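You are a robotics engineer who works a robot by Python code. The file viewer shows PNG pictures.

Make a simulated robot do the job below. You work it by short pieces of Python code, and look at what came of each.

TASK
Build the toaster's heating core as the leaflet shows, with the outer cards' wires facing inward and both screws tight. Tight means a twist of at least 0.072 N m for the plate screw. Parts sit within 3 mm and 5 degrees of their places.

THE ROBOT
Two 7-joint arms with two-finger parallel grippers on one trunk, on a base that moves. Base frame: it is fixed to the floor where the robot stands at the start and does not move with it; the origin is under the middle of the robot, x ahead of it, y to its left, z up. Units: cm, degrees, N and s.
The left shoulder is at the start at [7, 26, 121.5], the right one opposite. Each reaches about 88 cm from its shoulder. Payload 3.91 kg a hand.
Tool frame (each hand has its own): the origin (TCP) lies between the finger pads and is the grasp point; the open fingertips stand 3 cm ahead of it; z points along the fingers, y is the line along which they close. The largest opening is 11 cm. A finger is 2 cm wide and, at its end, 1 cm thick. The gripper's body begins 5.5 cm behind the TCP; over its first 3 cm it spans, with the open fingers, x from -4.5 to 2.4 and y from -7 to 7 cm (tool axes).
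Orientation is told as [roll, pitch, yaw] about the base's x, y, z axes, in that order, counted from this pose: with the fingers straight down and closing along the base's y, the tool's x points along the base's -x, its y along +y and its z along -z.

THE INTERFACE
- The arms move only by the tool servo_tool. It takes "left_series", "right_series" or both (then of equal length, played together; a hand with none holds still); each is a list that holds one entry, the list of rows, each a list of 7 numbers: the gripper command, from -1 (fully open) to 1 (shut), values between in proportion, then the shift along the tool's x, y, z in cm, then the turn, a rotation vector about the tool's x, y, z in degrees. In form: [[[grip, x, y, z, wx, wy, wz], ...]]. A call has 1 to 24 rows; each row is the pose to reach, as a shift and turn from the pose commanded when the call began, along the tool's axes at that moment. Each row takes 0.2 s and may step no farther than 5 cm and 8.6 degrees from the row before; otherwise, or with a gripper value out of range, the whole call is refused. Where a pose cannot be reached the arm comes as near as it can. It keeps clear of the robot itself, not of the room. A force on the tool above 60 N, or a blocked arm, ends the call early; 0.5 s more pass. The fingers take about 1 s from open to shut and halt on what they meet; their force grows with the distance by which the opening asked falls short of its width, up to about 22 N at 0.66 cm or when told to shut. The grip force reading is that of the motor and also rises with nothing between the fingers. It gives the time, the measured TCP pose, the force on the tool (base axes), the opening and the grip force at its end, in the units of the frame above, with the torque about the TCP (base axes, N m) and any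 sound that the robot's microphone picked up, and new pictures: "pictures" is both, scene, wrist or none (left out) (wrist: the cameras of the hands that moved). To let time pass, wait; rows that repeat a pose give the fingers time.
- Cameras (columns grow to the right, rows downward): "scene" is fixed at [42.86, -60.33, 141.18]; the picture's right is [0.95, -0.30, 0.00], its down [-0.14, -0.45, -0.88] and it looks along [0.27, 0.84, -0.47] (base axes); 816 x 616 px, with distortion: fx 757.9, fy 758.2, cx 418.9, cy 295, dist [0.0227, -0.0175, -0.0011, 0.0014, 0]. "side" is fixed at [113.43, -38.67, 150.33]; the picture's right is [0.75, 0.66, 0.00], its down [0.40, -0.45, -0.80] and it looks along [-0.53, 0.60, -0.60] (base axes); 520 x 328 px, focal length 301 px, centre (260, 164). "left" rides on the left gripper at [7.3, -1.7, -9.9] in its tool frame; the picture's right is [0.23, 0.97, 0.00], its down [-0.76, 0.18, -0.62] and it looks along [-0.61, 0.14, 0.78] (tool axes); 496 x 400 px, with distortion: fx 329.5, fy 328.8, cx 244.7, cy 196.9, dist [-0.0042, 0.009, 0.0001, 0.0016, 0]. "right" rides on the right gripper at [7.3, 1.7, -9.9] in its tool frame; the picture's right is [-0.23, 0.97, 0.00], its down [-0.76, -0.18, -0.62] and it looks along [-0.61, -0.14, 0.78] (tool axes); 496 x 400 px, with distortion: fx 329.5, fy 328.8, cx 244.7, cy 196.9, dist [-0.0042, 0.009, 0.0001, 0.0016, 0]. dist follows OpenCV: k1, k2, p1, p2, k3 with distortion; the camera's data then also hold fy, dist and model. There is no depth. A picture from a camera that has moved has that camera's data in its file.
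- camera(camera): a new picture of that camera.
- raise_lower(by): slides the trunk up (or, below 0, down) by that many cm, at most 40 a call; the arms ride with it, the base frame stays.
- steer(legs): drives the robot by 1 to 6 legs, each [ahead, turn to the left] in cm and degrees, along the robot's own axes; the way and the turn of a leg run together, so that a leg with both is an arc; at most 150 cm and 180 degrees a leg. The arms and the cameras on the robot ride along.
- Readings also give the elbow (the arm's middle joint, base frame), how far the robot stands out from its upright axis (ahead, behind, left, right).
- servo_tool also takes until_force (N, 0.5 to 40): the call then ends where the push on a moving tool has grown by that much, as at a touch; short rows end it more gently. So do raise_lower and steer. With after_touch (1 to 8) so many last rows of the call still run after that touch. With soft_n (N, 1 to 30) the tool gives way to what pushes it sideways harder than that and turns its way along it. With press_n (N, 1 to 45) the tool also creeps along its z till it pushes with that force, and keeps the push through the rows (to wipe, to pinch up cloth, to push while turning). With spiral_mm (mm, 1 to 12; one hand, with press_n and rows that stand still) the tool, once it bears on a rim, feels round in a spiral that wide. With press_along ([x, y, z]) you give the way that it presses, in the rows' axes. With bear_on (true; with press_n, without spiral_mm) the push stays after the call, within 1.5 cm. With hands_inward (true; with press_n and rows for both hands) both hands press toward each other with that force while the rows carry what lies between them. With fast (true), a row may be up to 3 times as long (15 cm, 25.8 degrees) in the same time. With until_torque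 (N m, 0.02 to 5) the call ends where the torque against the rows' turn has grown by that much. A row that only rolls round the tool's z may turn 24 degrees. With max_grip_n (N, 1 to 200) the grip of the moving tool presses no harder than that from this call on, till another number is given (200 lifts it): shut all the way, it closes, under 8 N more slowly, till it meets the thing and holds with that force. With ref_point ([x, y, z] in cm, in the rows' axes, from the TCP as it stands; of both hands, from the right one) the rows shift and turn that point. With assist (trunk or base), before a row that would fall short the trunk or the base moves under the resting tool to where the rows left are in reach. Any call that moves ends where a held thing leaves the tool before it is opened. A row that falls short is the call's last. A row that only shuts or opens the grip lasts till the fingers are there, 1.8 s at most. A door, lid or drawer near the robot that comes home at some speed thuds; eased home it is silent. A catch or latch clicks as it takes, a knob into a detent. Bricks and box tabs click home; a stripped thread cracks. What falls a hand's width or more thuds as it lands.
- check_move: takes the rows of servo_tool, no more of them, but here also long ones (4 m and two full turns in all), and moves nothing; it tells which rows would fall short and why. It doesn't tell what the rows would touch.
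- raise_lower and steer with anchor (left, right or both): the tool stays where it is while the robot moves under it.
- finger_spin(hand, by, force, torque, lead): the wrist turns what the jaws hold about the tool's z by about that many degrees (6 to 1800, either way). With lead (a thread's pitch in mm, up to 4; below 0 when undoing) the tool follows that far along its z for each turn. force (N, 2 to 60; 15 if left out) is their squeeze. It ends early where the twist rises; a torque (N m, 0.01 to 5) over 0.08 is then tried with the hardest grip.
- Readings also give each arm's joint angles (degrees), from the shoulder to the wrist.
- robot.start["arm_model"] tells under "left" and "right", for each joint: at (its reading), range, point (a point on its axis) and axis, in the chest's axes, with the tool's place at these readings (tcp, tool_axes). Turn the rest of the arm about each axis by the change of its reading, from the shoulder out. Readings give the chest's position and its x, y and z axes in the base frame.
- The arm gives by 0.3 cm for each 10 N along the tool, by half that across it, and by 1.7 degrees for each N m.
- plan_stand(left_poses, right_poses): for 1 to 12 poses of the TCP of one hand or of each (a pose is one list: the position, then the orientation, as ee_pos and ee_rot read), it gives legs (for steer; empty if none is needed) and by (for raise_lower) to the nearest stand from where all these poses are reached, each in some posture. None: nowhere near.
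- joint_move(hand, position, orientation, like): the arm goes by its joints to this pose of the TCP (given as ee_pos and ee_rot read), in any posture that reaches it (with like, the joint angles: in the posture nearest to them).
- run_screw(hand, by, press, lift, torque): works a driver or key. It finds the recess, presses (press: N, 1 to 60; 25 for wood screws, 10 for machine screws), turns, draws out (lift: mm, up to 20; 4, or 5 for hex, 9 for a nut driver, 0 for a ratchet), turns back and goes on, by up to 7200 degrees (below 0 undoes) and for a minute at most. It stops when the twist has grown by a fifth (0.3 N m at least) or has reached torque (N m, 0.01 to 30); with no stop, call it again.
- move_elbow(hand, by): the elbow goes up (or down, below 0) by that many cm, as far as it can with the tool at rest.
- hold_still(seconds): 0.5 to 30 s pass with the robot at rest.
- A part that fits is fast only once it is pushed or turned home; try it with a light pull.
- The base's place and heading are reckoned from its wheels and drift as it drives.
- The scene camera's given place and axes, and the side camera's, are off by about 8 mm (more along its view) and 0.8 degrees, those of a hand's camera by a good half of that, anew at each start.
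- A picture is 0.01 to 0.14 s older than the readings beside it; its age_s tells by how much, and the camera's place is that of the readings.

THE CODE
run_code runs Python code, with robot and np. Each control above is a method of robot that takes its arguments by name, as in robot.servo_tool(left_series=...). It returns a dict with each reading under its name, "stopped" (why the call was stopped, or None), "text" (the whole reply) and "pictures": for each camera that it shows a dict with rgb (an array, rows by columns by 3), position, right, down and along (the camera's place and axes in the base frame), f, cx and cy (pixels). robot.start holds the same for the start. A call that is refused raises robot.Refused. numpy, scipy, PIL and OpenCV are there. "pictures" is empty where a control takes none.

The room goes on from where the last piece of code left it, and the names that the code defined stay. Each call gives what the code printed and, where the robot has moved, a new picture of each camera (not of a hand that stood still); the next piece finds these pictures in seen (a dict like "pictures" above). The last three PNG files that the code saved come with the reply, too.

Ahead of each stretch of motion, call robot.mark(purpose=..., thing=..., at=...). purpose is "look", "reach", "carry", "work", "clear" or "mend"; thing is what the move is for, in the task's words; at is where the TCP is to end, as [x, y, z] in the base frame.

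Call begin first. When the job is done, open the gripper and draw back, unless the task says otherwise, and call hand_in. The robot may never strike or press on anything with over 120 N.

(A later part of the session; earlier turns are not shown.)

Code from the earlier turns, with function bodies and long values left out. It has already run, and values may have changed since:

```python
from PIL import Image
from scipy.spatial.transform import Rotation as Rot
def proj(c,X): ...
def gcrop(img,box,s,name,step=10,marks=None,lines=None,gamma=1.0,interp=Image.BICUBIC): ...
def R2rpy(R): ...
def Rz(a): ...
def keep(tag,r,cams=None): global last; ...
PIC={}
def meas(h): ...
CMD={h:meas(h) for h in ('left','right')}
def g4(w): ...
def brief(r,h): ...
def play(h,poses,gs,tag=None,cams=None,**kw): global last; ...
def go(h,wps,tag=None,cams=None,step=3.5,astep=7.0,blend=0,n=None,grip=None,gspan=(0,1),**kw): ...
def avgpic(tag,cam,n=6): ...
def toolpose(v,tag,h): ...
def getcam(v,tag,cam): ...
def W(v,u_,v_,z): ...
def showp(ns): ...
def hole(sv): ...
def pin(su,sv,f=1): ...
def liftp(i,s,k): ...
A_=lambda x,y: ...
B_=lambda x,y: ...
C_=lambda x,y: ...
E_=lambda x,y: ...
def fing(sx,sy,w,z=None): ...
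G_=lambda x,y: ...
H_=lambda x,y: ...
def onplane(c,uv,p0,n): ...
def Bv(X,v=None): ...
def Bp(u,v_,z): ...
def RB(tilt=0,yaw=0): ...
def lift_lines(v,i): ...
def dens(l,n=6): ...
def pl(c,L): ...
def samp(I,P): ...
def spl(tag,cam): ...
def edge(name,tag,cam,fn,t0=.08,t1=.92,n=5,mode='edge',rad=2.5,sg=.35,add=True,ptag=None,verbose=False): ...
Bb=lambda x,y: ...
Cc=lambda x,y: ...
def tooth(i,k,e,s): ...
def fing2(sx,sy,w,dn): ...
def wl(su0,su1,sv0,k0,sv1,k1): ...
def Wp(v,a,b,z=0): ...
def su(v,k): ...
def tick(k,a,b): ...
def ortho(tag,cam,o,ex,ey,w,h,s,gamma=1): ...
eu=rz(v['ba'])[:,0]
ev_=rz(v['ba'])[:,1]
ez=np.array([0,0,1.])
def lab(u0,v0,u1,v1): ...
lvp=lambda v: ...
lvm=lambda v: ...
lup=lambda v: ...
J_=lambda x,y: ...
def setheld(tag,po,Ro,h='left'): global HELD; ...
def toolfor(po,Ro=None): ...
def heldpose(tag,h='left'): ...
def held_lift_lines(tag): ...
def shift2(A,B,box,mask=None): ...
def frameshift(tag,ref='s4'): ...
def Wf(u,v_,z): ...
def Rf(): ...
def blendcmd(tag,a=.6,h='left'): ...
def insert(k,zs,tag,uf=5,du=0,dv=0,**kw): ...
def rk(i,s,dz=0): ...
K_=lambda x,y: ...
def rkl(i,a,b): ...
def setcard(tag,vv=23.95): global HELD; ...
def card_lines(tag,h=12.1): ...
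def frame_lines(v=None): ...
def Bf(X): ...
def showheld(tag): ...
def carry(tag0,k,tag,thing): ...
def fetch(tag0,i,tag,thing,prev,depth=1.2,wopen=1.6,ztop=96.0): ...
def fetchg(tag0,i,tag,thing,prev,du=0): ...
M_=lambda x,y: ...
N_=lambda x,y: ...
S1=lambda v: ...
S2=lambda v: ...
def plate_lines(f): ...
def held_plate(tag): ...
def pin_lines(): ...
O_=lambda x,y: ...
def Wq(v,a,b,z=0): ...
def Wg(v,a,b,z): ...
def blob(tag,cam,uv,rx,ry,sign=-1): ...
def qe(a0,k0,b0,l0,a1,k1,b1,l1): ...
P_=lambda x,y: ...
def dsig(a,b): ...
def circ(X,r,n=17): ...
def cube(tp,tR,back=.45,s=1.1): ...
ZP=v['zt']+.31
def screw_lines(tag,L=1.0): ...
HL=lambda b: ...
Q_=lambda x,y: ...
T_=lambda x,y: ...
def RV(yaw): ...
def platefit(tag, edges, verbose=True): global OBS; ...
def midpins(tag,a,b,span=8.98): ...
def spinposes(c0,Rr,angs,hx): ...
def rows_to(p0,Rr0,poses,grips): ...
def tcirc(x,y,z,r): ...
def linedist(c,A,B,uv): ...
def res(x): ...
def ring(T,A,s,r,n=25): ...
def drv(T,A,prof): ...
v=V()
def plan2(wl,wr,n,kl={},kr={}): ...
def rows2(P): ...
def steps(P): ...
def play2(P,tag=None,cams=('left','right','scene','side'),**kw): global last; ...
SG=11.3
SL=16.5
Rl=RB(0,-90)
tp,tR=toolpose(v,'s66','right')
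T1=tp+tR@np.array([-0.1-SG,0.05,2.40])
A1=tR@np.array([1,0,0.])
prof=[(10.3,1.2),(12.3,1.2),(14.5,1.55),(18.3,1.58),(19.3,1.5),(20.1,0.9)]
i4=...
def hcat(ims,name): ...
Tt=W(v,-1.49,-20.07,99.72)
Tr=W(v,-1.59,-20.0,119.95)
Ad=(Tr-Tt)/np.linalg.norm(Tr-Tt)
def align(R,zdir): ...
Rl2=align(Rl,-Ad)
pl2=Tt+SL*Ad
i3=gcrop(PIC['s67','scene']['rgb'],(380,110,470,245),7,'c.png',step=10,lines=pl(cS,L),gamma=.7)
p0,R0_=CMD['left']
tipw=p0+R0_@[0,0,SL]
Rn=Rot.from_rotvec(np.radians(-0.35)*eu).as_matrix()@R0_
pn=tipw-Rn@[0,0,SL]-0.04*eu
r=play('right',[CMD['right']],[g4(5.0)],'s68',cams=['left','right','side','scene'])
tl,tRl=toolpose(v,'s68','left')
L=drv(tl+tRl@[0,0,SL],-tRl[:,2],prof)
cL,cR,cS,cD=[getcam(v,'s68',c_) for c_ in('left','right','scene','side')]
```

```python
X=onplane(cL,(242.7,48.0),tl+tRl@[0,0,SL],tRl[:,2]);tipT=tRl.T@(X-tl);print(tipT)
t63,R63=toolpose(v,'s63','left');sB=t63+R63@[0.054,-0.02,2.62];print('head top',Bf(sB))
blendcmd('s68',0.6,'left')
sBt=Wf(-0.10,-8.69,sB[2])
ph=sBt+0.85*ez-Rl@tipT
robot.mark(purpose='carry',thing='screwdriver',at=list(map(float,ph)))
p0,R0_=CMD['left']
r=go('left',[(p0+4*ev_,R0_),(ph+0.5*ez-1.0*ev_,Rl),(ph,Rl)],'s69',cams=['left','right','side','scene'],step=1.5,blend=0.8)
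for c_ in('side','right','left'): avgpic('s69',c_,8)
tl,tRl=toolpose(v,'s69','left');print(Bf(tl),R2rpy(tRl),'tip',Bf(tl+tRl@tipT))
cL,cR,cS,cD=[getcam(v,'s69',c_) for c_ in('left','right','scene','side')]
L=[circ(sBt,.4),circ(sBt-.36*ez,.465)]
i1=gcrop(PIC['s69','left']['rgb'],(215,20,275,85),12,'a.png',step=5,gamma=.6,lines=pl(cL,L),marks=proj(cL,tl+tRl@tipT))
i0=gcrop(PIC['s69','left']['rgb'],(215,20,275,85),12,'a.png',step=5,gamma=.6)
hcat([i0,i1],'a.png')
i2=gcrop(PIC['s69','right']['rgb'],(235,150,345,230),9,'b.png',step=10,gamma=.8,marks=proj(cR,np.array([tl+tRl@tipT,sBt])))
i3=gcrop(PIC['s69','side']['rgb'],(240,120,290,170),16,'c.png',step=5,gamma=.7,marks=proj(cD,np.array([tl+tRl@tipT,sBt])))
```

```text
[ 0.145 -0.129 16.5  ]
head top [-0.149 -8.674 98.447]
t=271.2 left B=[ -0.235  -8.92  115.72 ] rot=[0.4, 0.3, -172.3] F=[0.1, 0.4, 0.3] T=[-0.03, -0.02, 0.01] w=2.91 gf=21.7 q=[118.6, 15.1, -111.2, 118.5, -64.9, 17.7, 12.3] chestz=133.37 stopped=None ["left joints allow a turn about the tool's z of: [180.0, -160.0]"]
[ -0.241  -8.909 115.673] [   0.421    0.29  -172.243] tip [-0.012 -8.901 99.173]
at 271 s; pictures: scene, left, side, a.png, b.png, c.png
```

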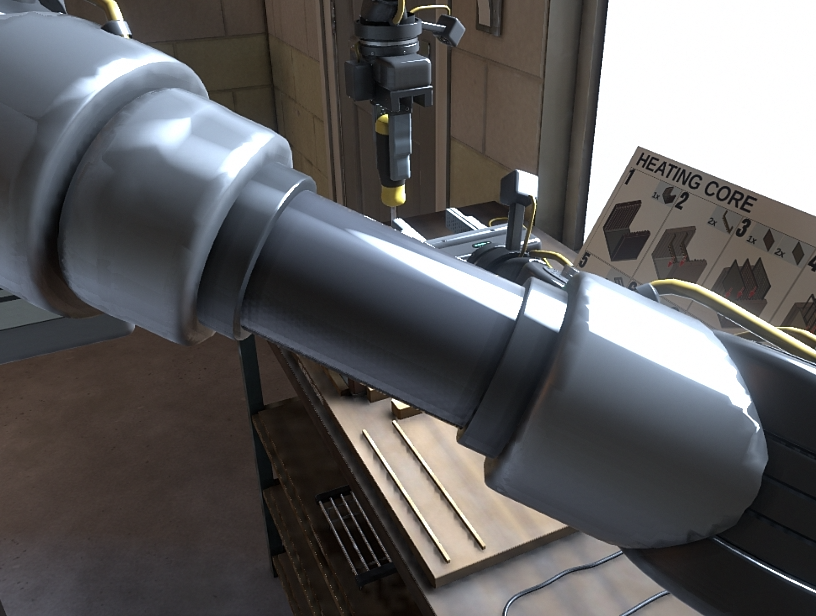

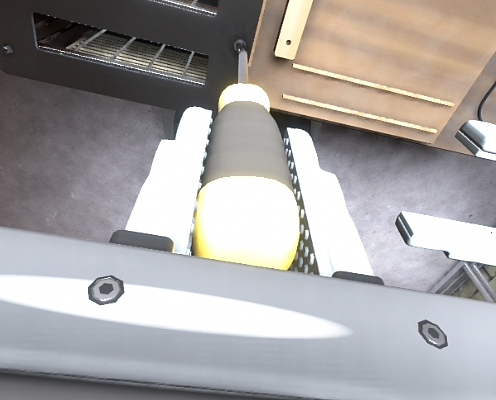

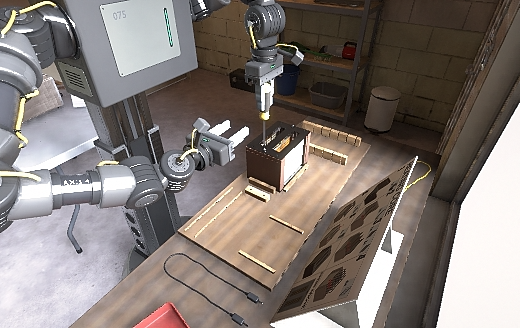

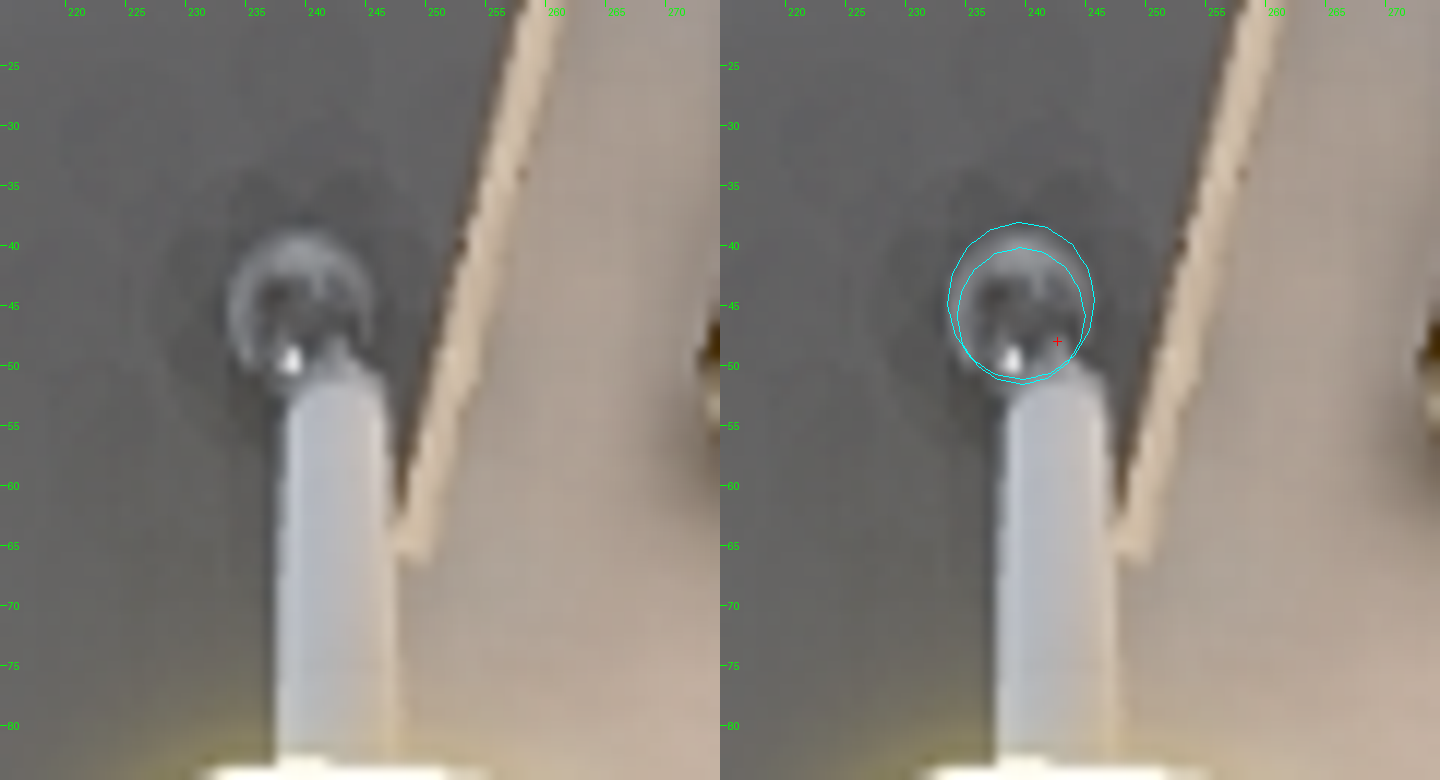

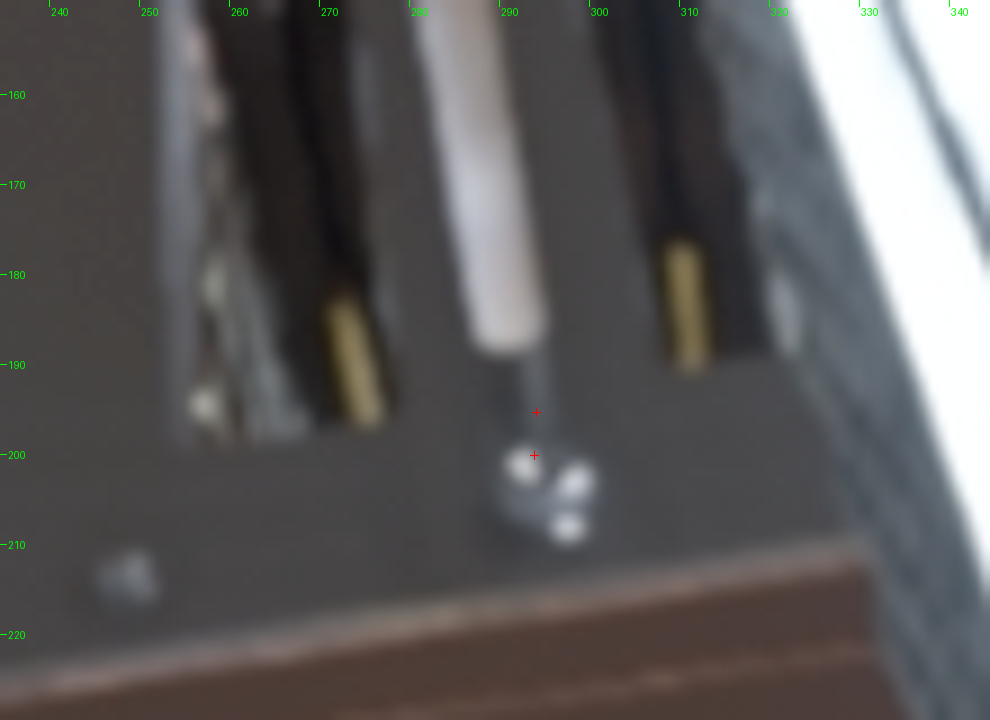

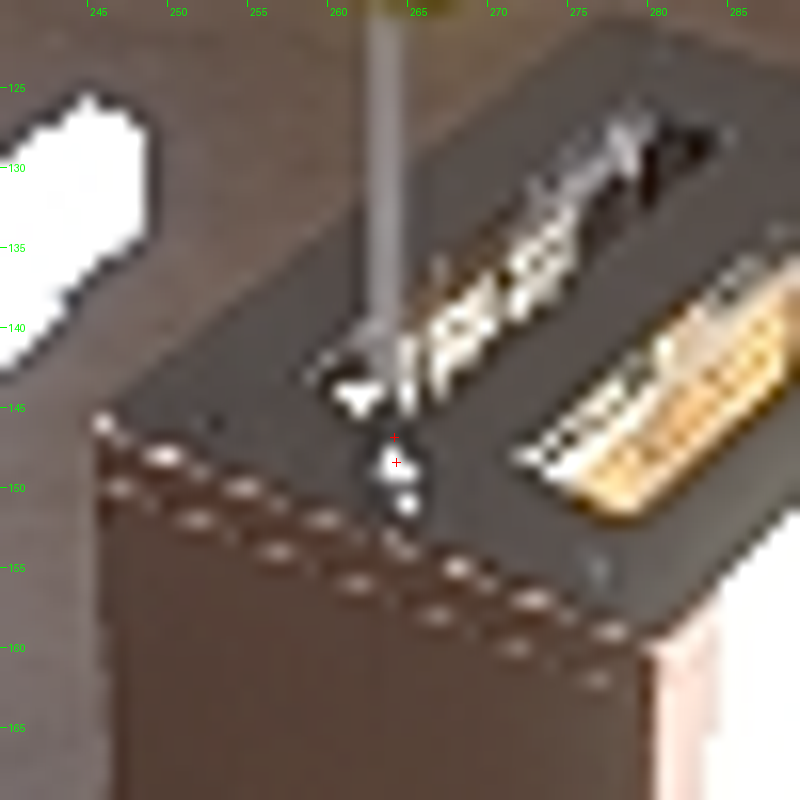

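```python
im=PIC['s69','left']['rgb'].astype(float).mean(2)
def edges_row(im,y,x0,x1):
    p=im[y,x0:x1];g=np.diff(p)
    def sub(i): 
        a,b,c=np.abs(g[i-1:i+2]);return x0+i+.5+.5*(a-c)/(a-2*b+c)
    return sub(np.argmax(g[1:-1])+1),sub(np.argmin(g[1:-1])+1)
for y in(54,56,58,60): print('left',y,np.round(edges_row(im,y,234,249),2))
print(im[46:56,243].round())
for s_ in(1.2,1.4):
  for dx in(-.1,0,.1):
    rg=proj(cL,np.array([tl+tRl@np.array([dx+.3*np.cos(a),-.12+.3*np.sin(a),SL-s_]) for a in np.linspace(0,6.28,60)]))
    print(s_,dx,'top',rg[:,1].min().round(1),'x',rg[:,0].min().round(1),rg[:,0].max().round(1))
imr=PIC['s69','right']['rgb'].astype(float).mean(2)
cen=[]
for y in(152,160,168,176,184):
    e=edges_row(imr,y,277+(y-150)//8,296+(y-150)//8);cen.append((np.mean(e),y));print('right',y,np.round(e,2))
print('pin',proj(cR,Wf(-4.483,-8.663,ZP+.2)).round(1),'head',proj(cR,sBt-.18*ez).round(1))
for dx in(-.2,-.1,0,.1):
    a=proj(cR,np.array([tl+tRl@np.array([dx*z/SL,-.12*z/SL,z]) for z in np.linspace(9,SL,30)]))
    print(dx,[round(np.interp(y-3,a[:,1],a[:,0])+1.6-x,2) for x,y in cen],'shaft end',proj(cR,tl+tRl@np.array([dx,-.12-.0,SL-1.3]))[0].round(1))
L=[[Wf(*q,ZP) for q in [(-6.58,-9.72),(6.58,-9.72)]],[Wf(*q,ZP) for q in [(-4.05,6.5),(-4.05,-6.56),(-1.35,-6.56),(-1.35,6.5)]],[Wf(*q,ZP) for q in [(4.05,6.5),(4.05,-6.56),(1.35,-6.56),(1.35,6.5)]],circ(Wf(-4.483,-8.663,ZP),.28),circ(sBt,.4),circ(sBt-.36*ez,.465)]
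gcrop(PIC['s69','right']['rgb'],(225,150,345,235),9,'b.png',step=10,gamma=.7,lines=[l+[1.6,3] for l in pl(cR,L)])
```

```text
left 54 [238.47 246.61]
left 56 [238.43 246.64]
left 58 [238.44 247.44]
left 60 [238.24 247.11]
[ 40.  41.  75.  93. 108. 116. 149. 153. 153. 152.]
1.2 -0.1 top 51.7 x 237.7 246.2
1.2 0 top 50.2 x 238.1 246.5
1.2 0.1 top 48.8 x 238.4 246.9
1.4 -0.1 top 52.5 x 237.7 246.2
1.4 0 top 51.0 x 238.0 246.6
1.4 0.1 top 49.6 x 238.3 246.9
right 152 [280.88 289.45]
right 160 [282.51 290.64]
right 168 [283.92 292.14]
right 176 [285.28 293.33]
right 184 [286.8 294.8]
pin [[248.7 212.7]] head [[294.2 201.7]]
-0.2 [np.float64(-1.13), np.float64(-1.21), np.float64(-1.33), np.float64(-1.26), np.float64(-1.42)] shaft end [288.2 184.7]
-0.1 [np.float64(-0.25), np.float64(-0.28), np.float64(-0.35), np.float64(-0.25), np.float64(-0.36)] shaft end [289.4 184.5]
0 [np.float64(0.64), np.float64(0.65), np.float64(0.62), np.float64(0.77), np.float64(0.7)] shaft end [290.5 184.3]
0.1 [np.float64(1.53), np.float64(1.58), np.float64(1.6), np.float64(1.79), np.float64(1.76)] shaft end [291.6 184.1]
at 271 s; pictures: b.png
```

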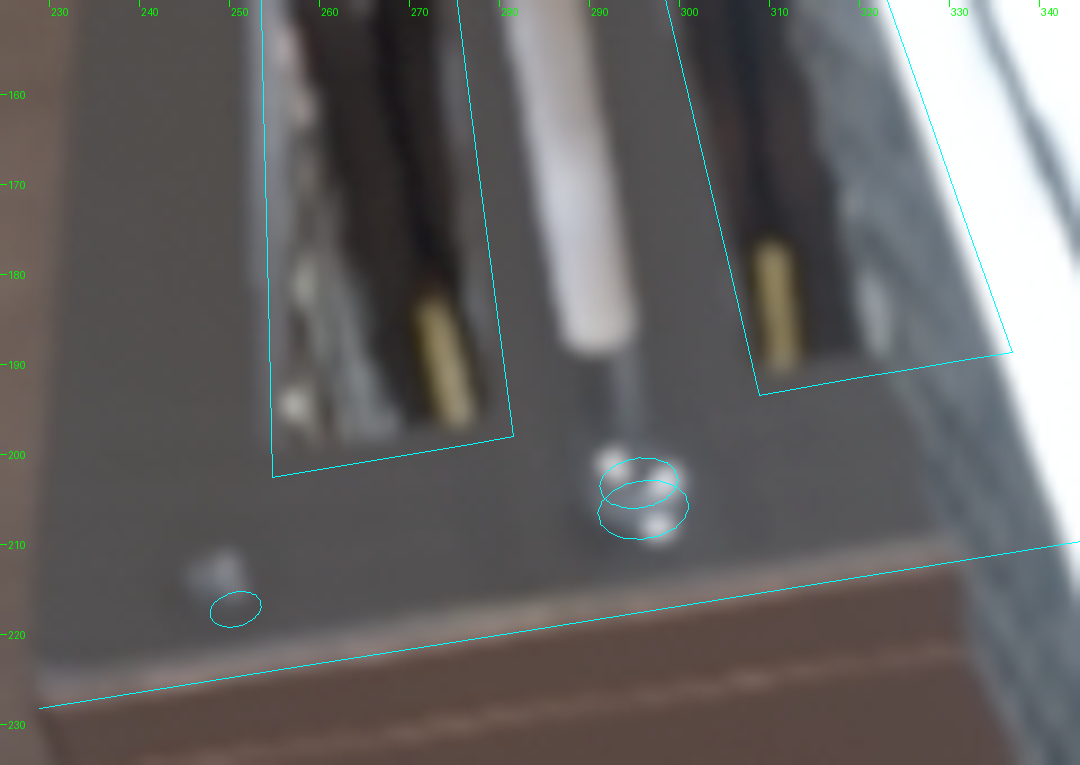

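```python
tipT=np.array([-0.06,-0.11,16.7])
d=0.09*eu+0.23*ev_+0.2*ez
p0,R0_=CMD['left']
r=play('left',[(p0+.6*d,R0_),(p0+d,R0_)],[1.0]*2,'s70',cams=['left','right'])
avgpic('s70','left',6);avgpic('s70','right',6)
tl,tRl=toolpose(v,'s70','left');print(Bf(tl),R2rpy(tRl),'tip',Bf(tl+tRl@tipT))
i0=gcrop(PIC['s70','left']['rgb'],(215,20,275,85),12,'a.png',step=5,gamma=.6)
i2=gcrop(PIC['s70','right']['rgb'],(265,160,325,225),12,'a.png',step=10,gamma=.6)
hcat([i0,i2],'a.png')
```

```text
t=271.9 left B=[ -0.004  -8.628 115.93 ] rot=[0.4, 0.3, -172.3] F=[0.0, -0.1, -0.8] T=[0.05, -0.02, 0.02] w=2.91 gf=22.1 q=[118.9, 15.5, -111.3, 118.3, -65.1, 18.1, 11.7] chestz=133.37 stopped=None ["left joints allow a turn about the tool's z of: [180.0, -160.0]"]
[ -0.012  -8.618 115.916] [   0.402    0.317 -172.204] tip [ 0.021 -8.625 99.216]
at 272 s; pictures: scene, left, side, a.png
```

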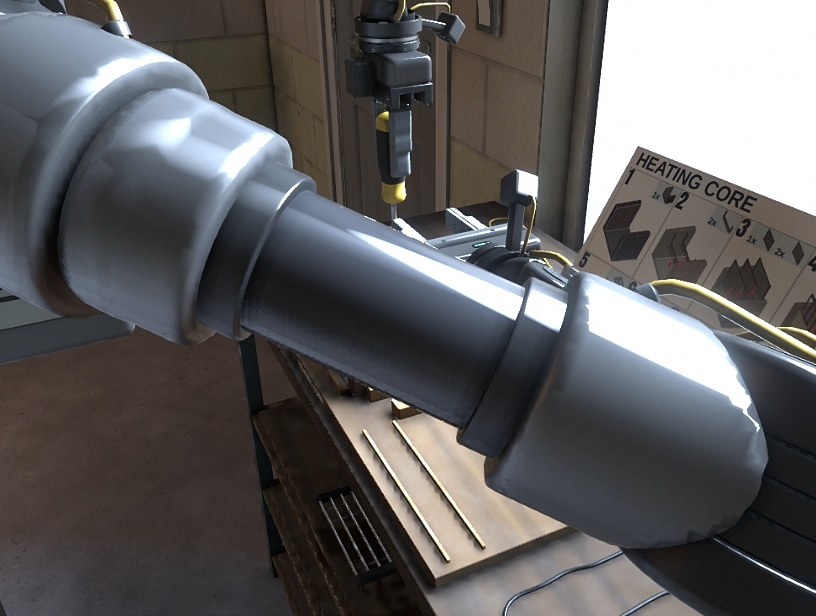

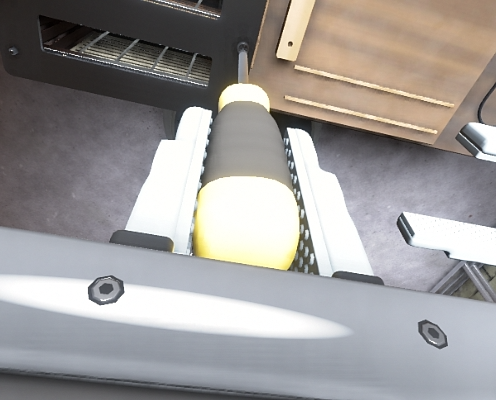

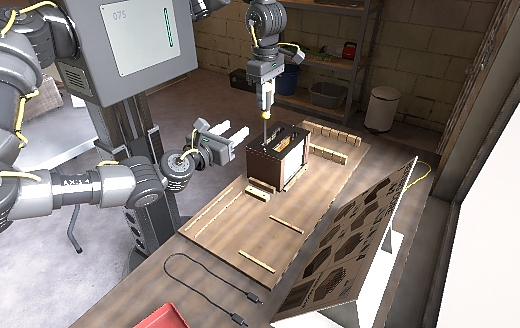

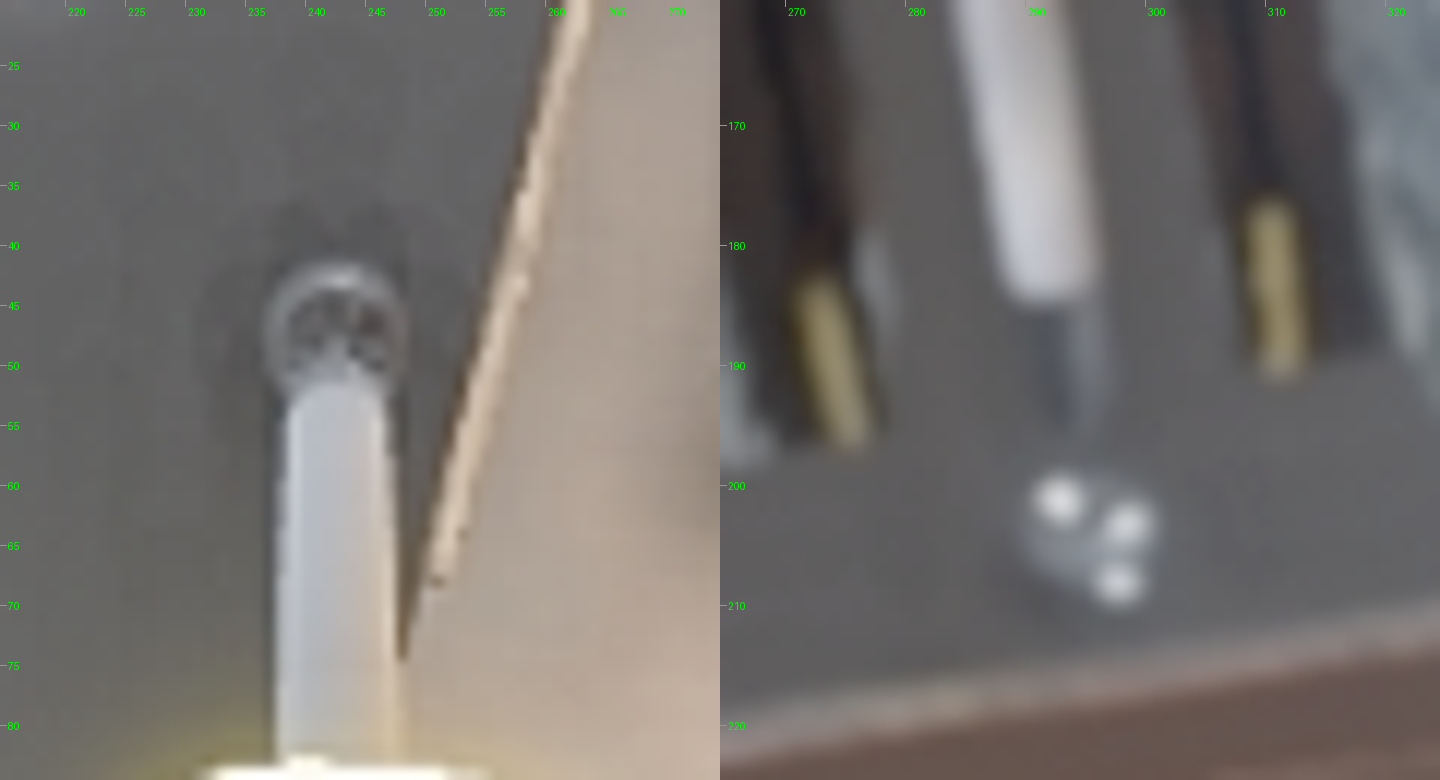

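```python
robot.mark(purpose='work',thing='plate screw (right)',at=list(map(float,tl-1.3*ez)))
r=robot.run_screw(hand='left',by=3600,press=10,lift=4,torque=0.12);last=r
brief(r,'left');print({k:x for k,x in r.items() if not k.startswith(('left_','right_','chest','pictures','text'))})
keep('s71',r,['left','right','side','scene'])
avgpic('s71','left',6);avgpic('s71','right',6)
tl,tRl=toolpose(v,'s71','left');print(Bf(tl),R2rpy(tRl),'tip',Bf(tl+tRl@tipT))
i0=gcrop(PIC['s71','left']['rgb'],(215,20,275,85),12,'a.png',step=5,gamma=.6)
i2=gcrop(PIC['s71','right']['rgb'],(265,160,325,225),12,'a.png',step=10,gamma=.6)
hcat([i0,i2],'a.png')
```

```text
t=334.4 left B=[ -0.131  -8.601 115.24 ] rot=[-0.1, 0.3, 45.2] F=[-0.4, -0.7, -0.4] T=[-0.02, 0.02, 0.01] w=2.91 gf=21.9 q=[119.1, 15.1, -113.1, 118.4, -63.4, 17.9, -130.5] chestz=133.42 stopped=None ['turned: 666.0']
{'stopped': None, 'time_s': 334.4, 'trunk travel left (down, up)': [-84.5, 9.5], 'robot x, y, heading': [22.0, 1.37, 7.9], 'stands out': [49.5, 28.4, 40.3, 57.2], 'turned': 666.0}
[ -0.158  -8.509 115.235] [-0.086  0.3   45.32 ] tip [-0.097 -8.633 98.535]
at 334 s; pictures: scene, left, side, a.png
```

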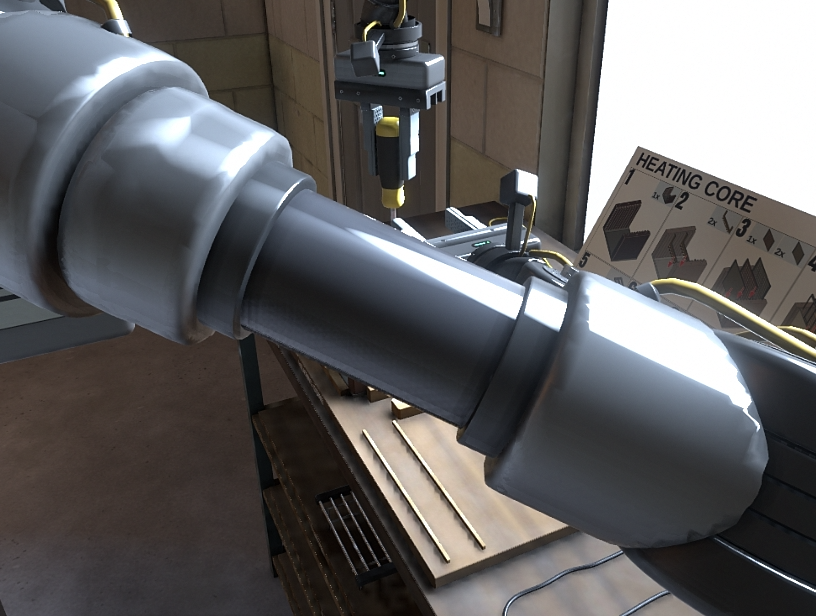

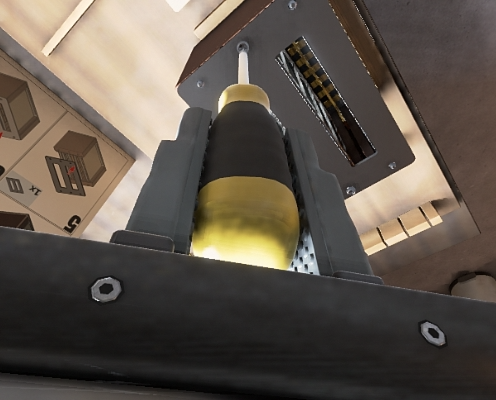

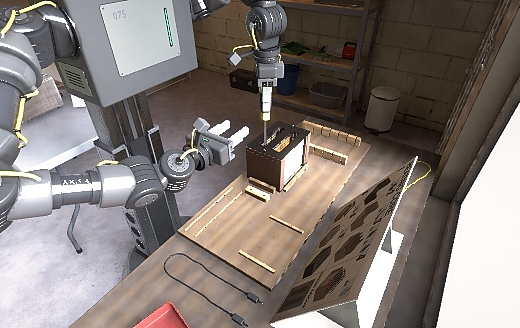

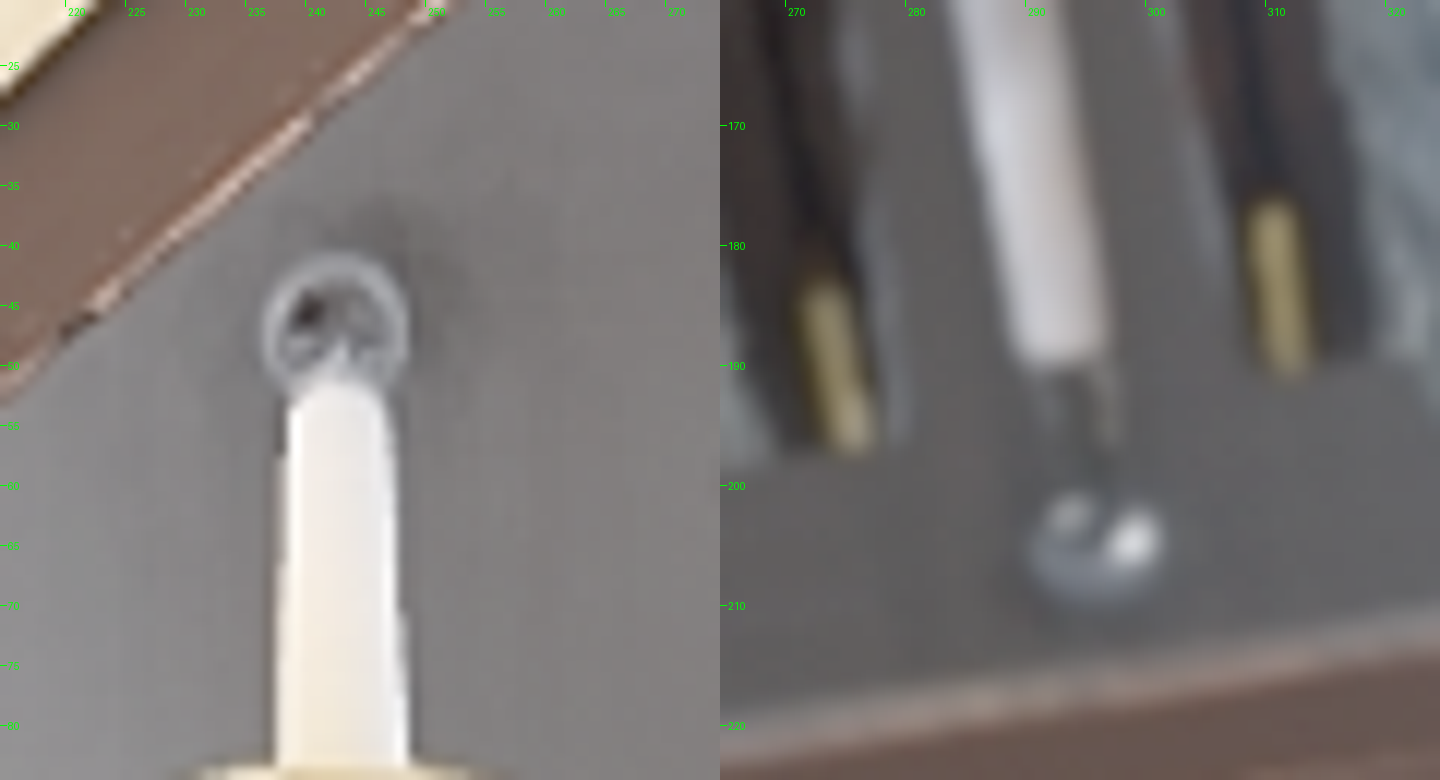

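```python
def runs(tag,**kw):
    global last,tl,tRl
    r=robot.run_screw(hand='left',**kw);last=r
    brief(r,'left')
    keep(tag,r,['left','right','side','scene'])
    avgpic(tag,'left',6);avgpic(tag,'right',6)
    tl,tRl=toolpose(v,tag,'left');print(Bf(tl),R2rpy(tRl),'tip',Bf(tl+tRl@tipT))
    i0=gcrop(PIC[tag,'left']['rgb'],(215,20,275,85),12,'a.png',step=5,gamma=.6)
    q=proj(getcam(v,tag,'right'),tl+tRl@tipT)[0].round().astype(int)
    i2=gcrop(PIC[tag,'right']['rgb'],RBOX,12,'a.png',step=10,gamma=.6)
    hcat([i0,i2],'a.png');return r
RBOX=(265,160,325,225)
r=runs('s72',by=3600,press=10,lift=4,torque=0.12)
```

```text
t=382.6 left B=[ -0.323  -8.676 114.65 ] rot=[0.0, 0.9, 154.5] F=[0.5, 0.6, 1.0] T=[-0.03, 0.05, 0.01] w=2.91 gf=22.1 q=[116.0, 15.8, -109.3, 119.1, -67.3, 15.4, -20.9] chestz=133.32 stopped=the twist has grown ['turned: 805.0', 'stopped: the twist has grown']
[ -0.331  -8.661 114.563] [ -0.016   0.893 154.563] tip [-0.101 -8.675 97.864]
at 383 s; pictures: scene, right, left, side, a.png
```

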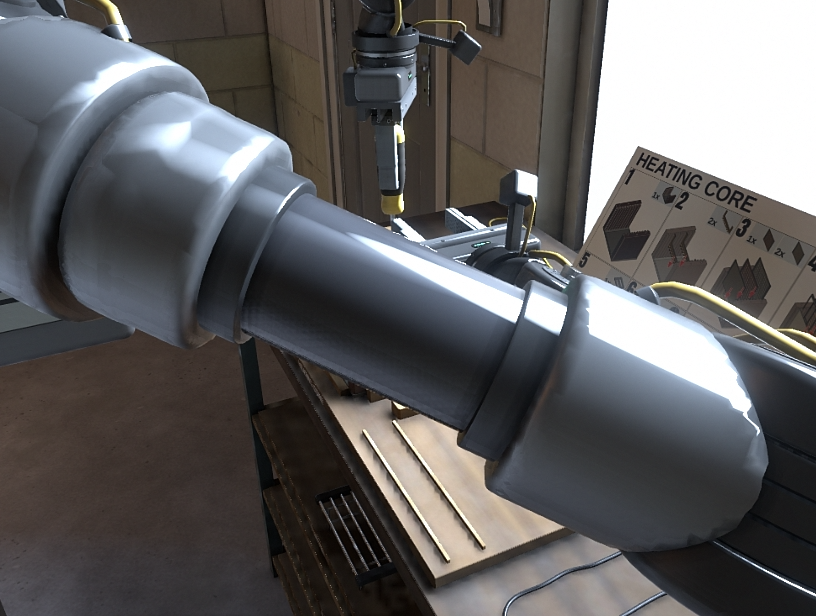

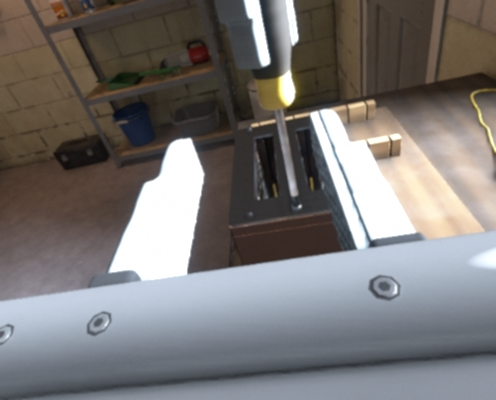

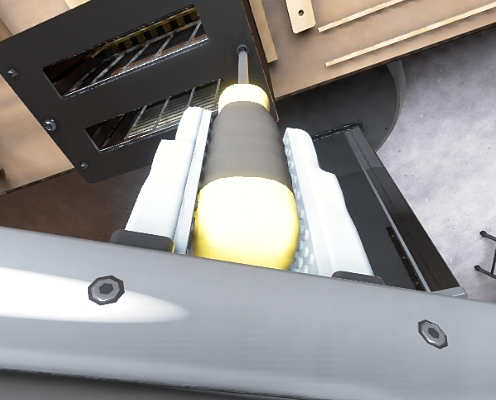

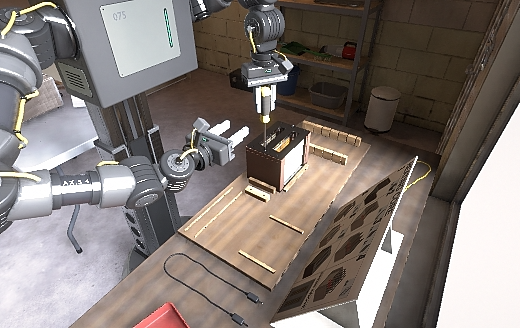

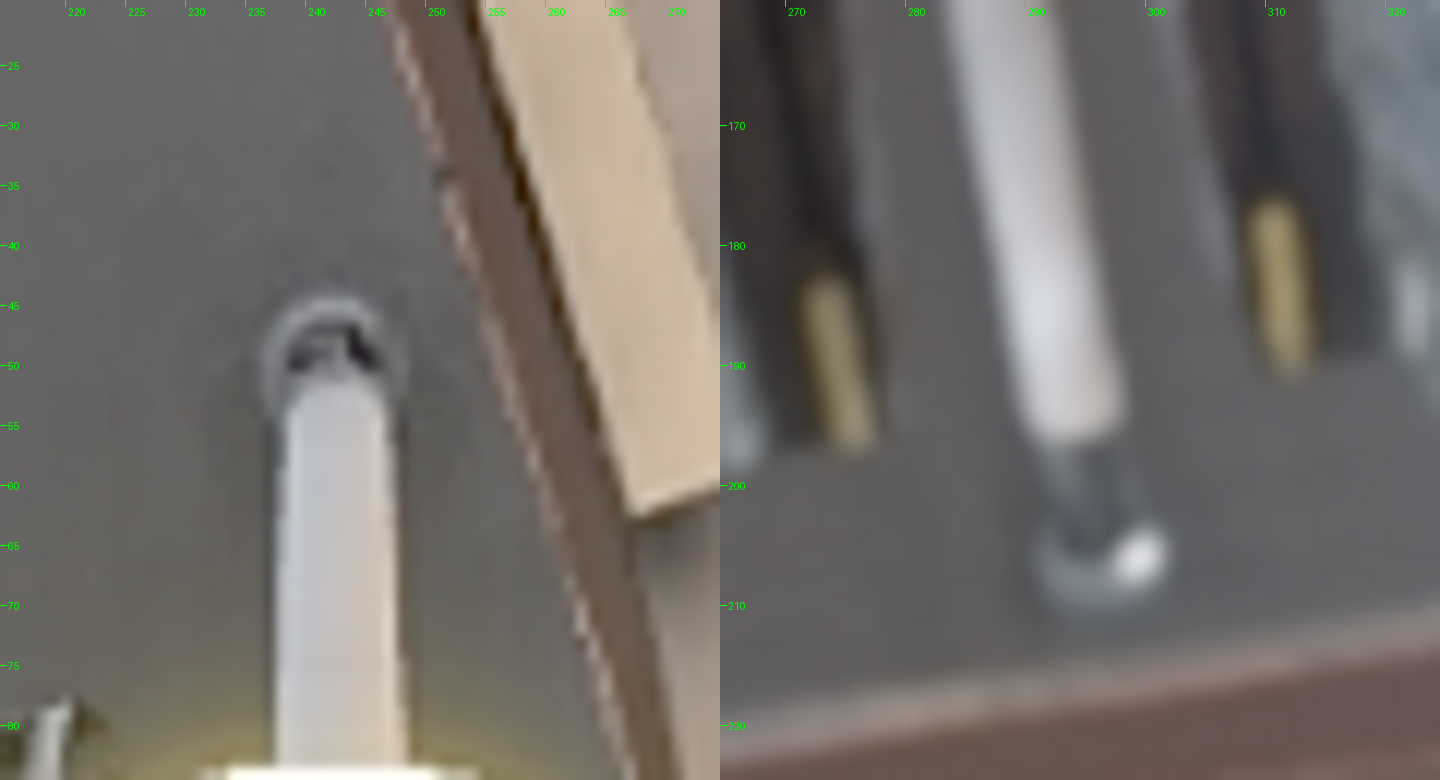

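```python
def twistcheck(tag):
    global last
    T0=np.array(last['left_ft_torque']);y0=last['left_ee_rot'][2]
    tp=tipT*[1,1,0]
    angs=[0,0,0]+list(np.arange(1,19)*1.2)
    rows=[[1.0]+list(map(float,tp-Rz(a)@tp))+[0,0,float(a)] for a in angs]
    r=robot.servo_tool(left_series=[rows],press_n=10,until_torque=0.10);last=r;brief(r,'left')
    print('rolled',round((y0-r['left_ee_rot'][2]+180)%360-180,1))
    keep(tag,r,['left','right']);return r
r=twistcheck('s73')
avgpic('s73','left',6);avgpic('s73','right',6)
tl,tRl=toolpose(v,'s73','left');print(Bf(tl),R2rpy(tRl),'tip',Bf(tl+tRl@tipT))
hcat([gcrop(PIC['s73','left']['rgb'],(215,20,275,85),12,'a.png',step=5,gamma=.6),gcrop(PIC['s73','right']['rgb'],RBOX,12,'a.png',step=10,gamma=.6)],'a.png')
```

```text
t=385.3 left B=[ -0.267  -8.33  114.64 ] rot=[0.7, 1.0, 149.3] F=[0.0, -0.9, 0.1] T=[-0.11, 0.14, 0.01] w=2.91 gf=22.2 q=[115.8, 16.5, -109.3, 119.1, -67.0, 15.6, -26.7] chestz=133.31 stopped=stopped in row 9 (left hand): the torque grew by the amount asked; the commanded pose is now the measured one ["left joints allow a turn about the tool's z of: [150.0, -200.0]", 'stopped in row 9 (left hand): the torque grew by the amount asked; the commanded pose is now the measured one']
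rolled 5.2
[ -0.242  -8.347 114.603] [  0.658   0.981 149.323] tip [-0.116 -8.552 97.904]
at 385 s; pictures: scene, left, side, a.png
```

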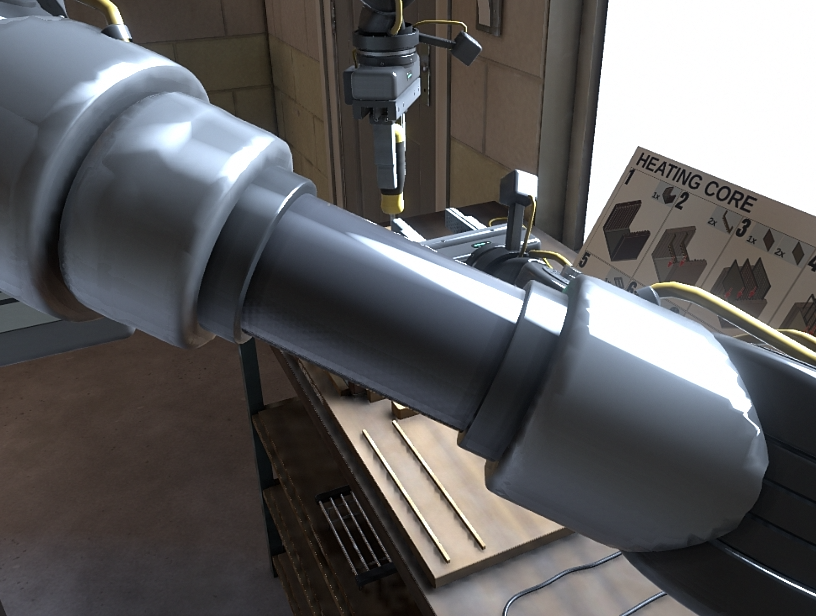

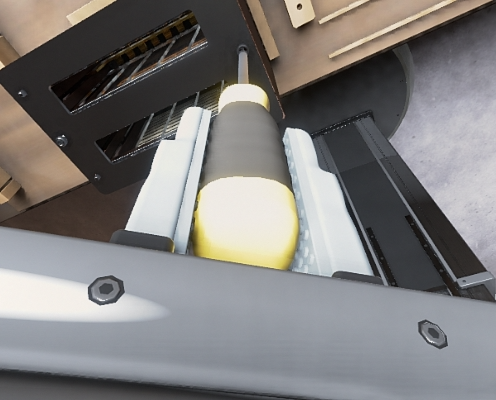

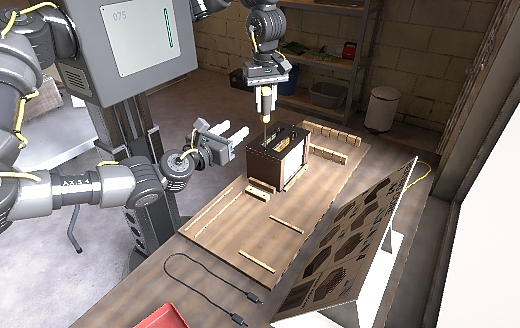

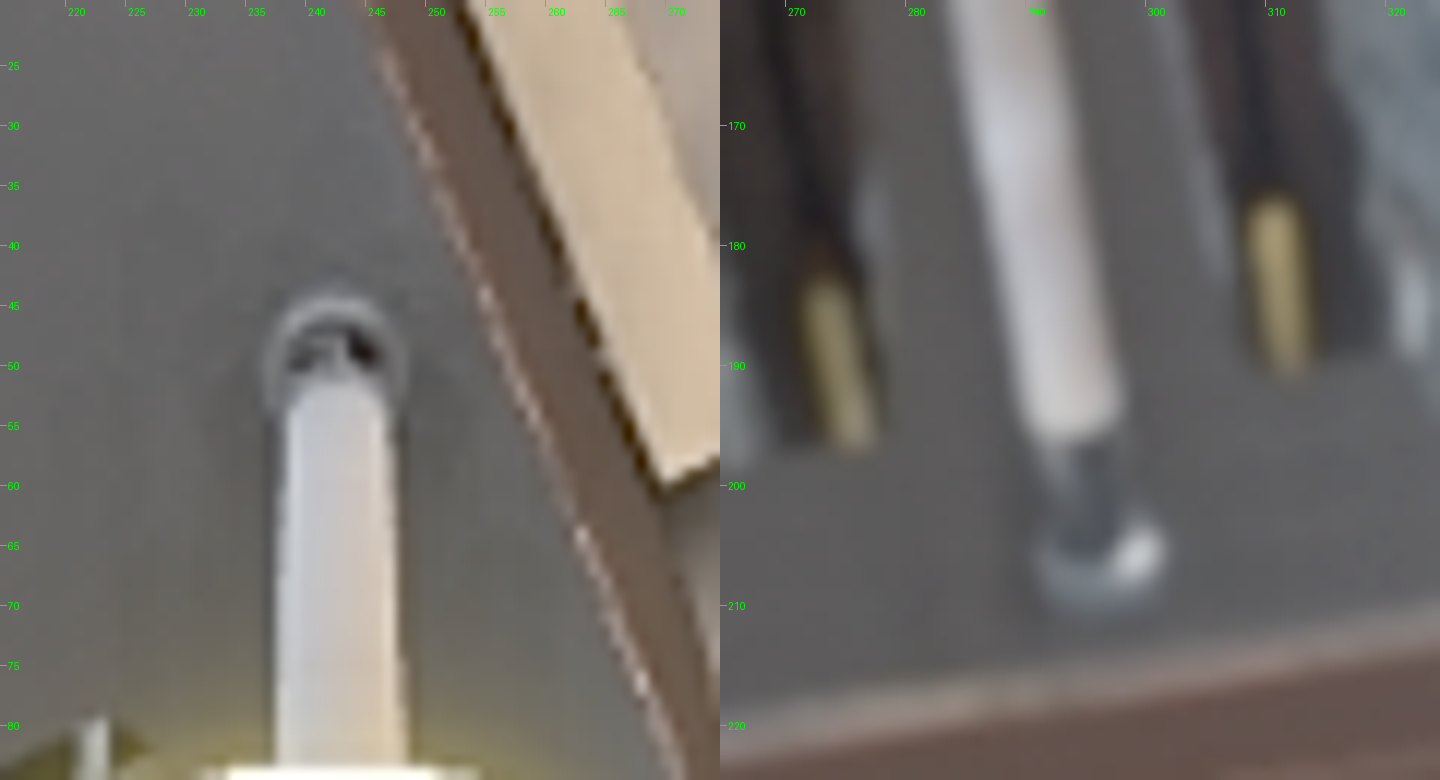

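```python
c=getcam(v,'s73','left')
sAt=Wf(-0.12,8.64,ZP+0.68)
L=[circ(sAt,.4),circ(sAt-.36*ez,.465),circ(Wf(4.483,8.663,ZP),.27),circ(Wf(-4.483,8.663,ZP),.27)]
i0=gcrop(PIC['s73','left']['rgb'],(10,80,110,190),8,'a.png',step=10,gamma=.6,lines=pl(c,L))
i1=gcrop(PIC['s73','left']['rgb'],(45,125,80,160),20,'a.png',step=5,gamma=.6,lines=pl(c,L))
hcat([i0,i1],'a.png')
c=getcam(v,'s56','left')
i1=gcrop(PIC['s56','left']['rgb'],(220,105,265,150),16,'b.png',step=5,gamma=.6,lines=pl(c,L))
```

```text
at 385 s; pictures: a.png, b.png
```

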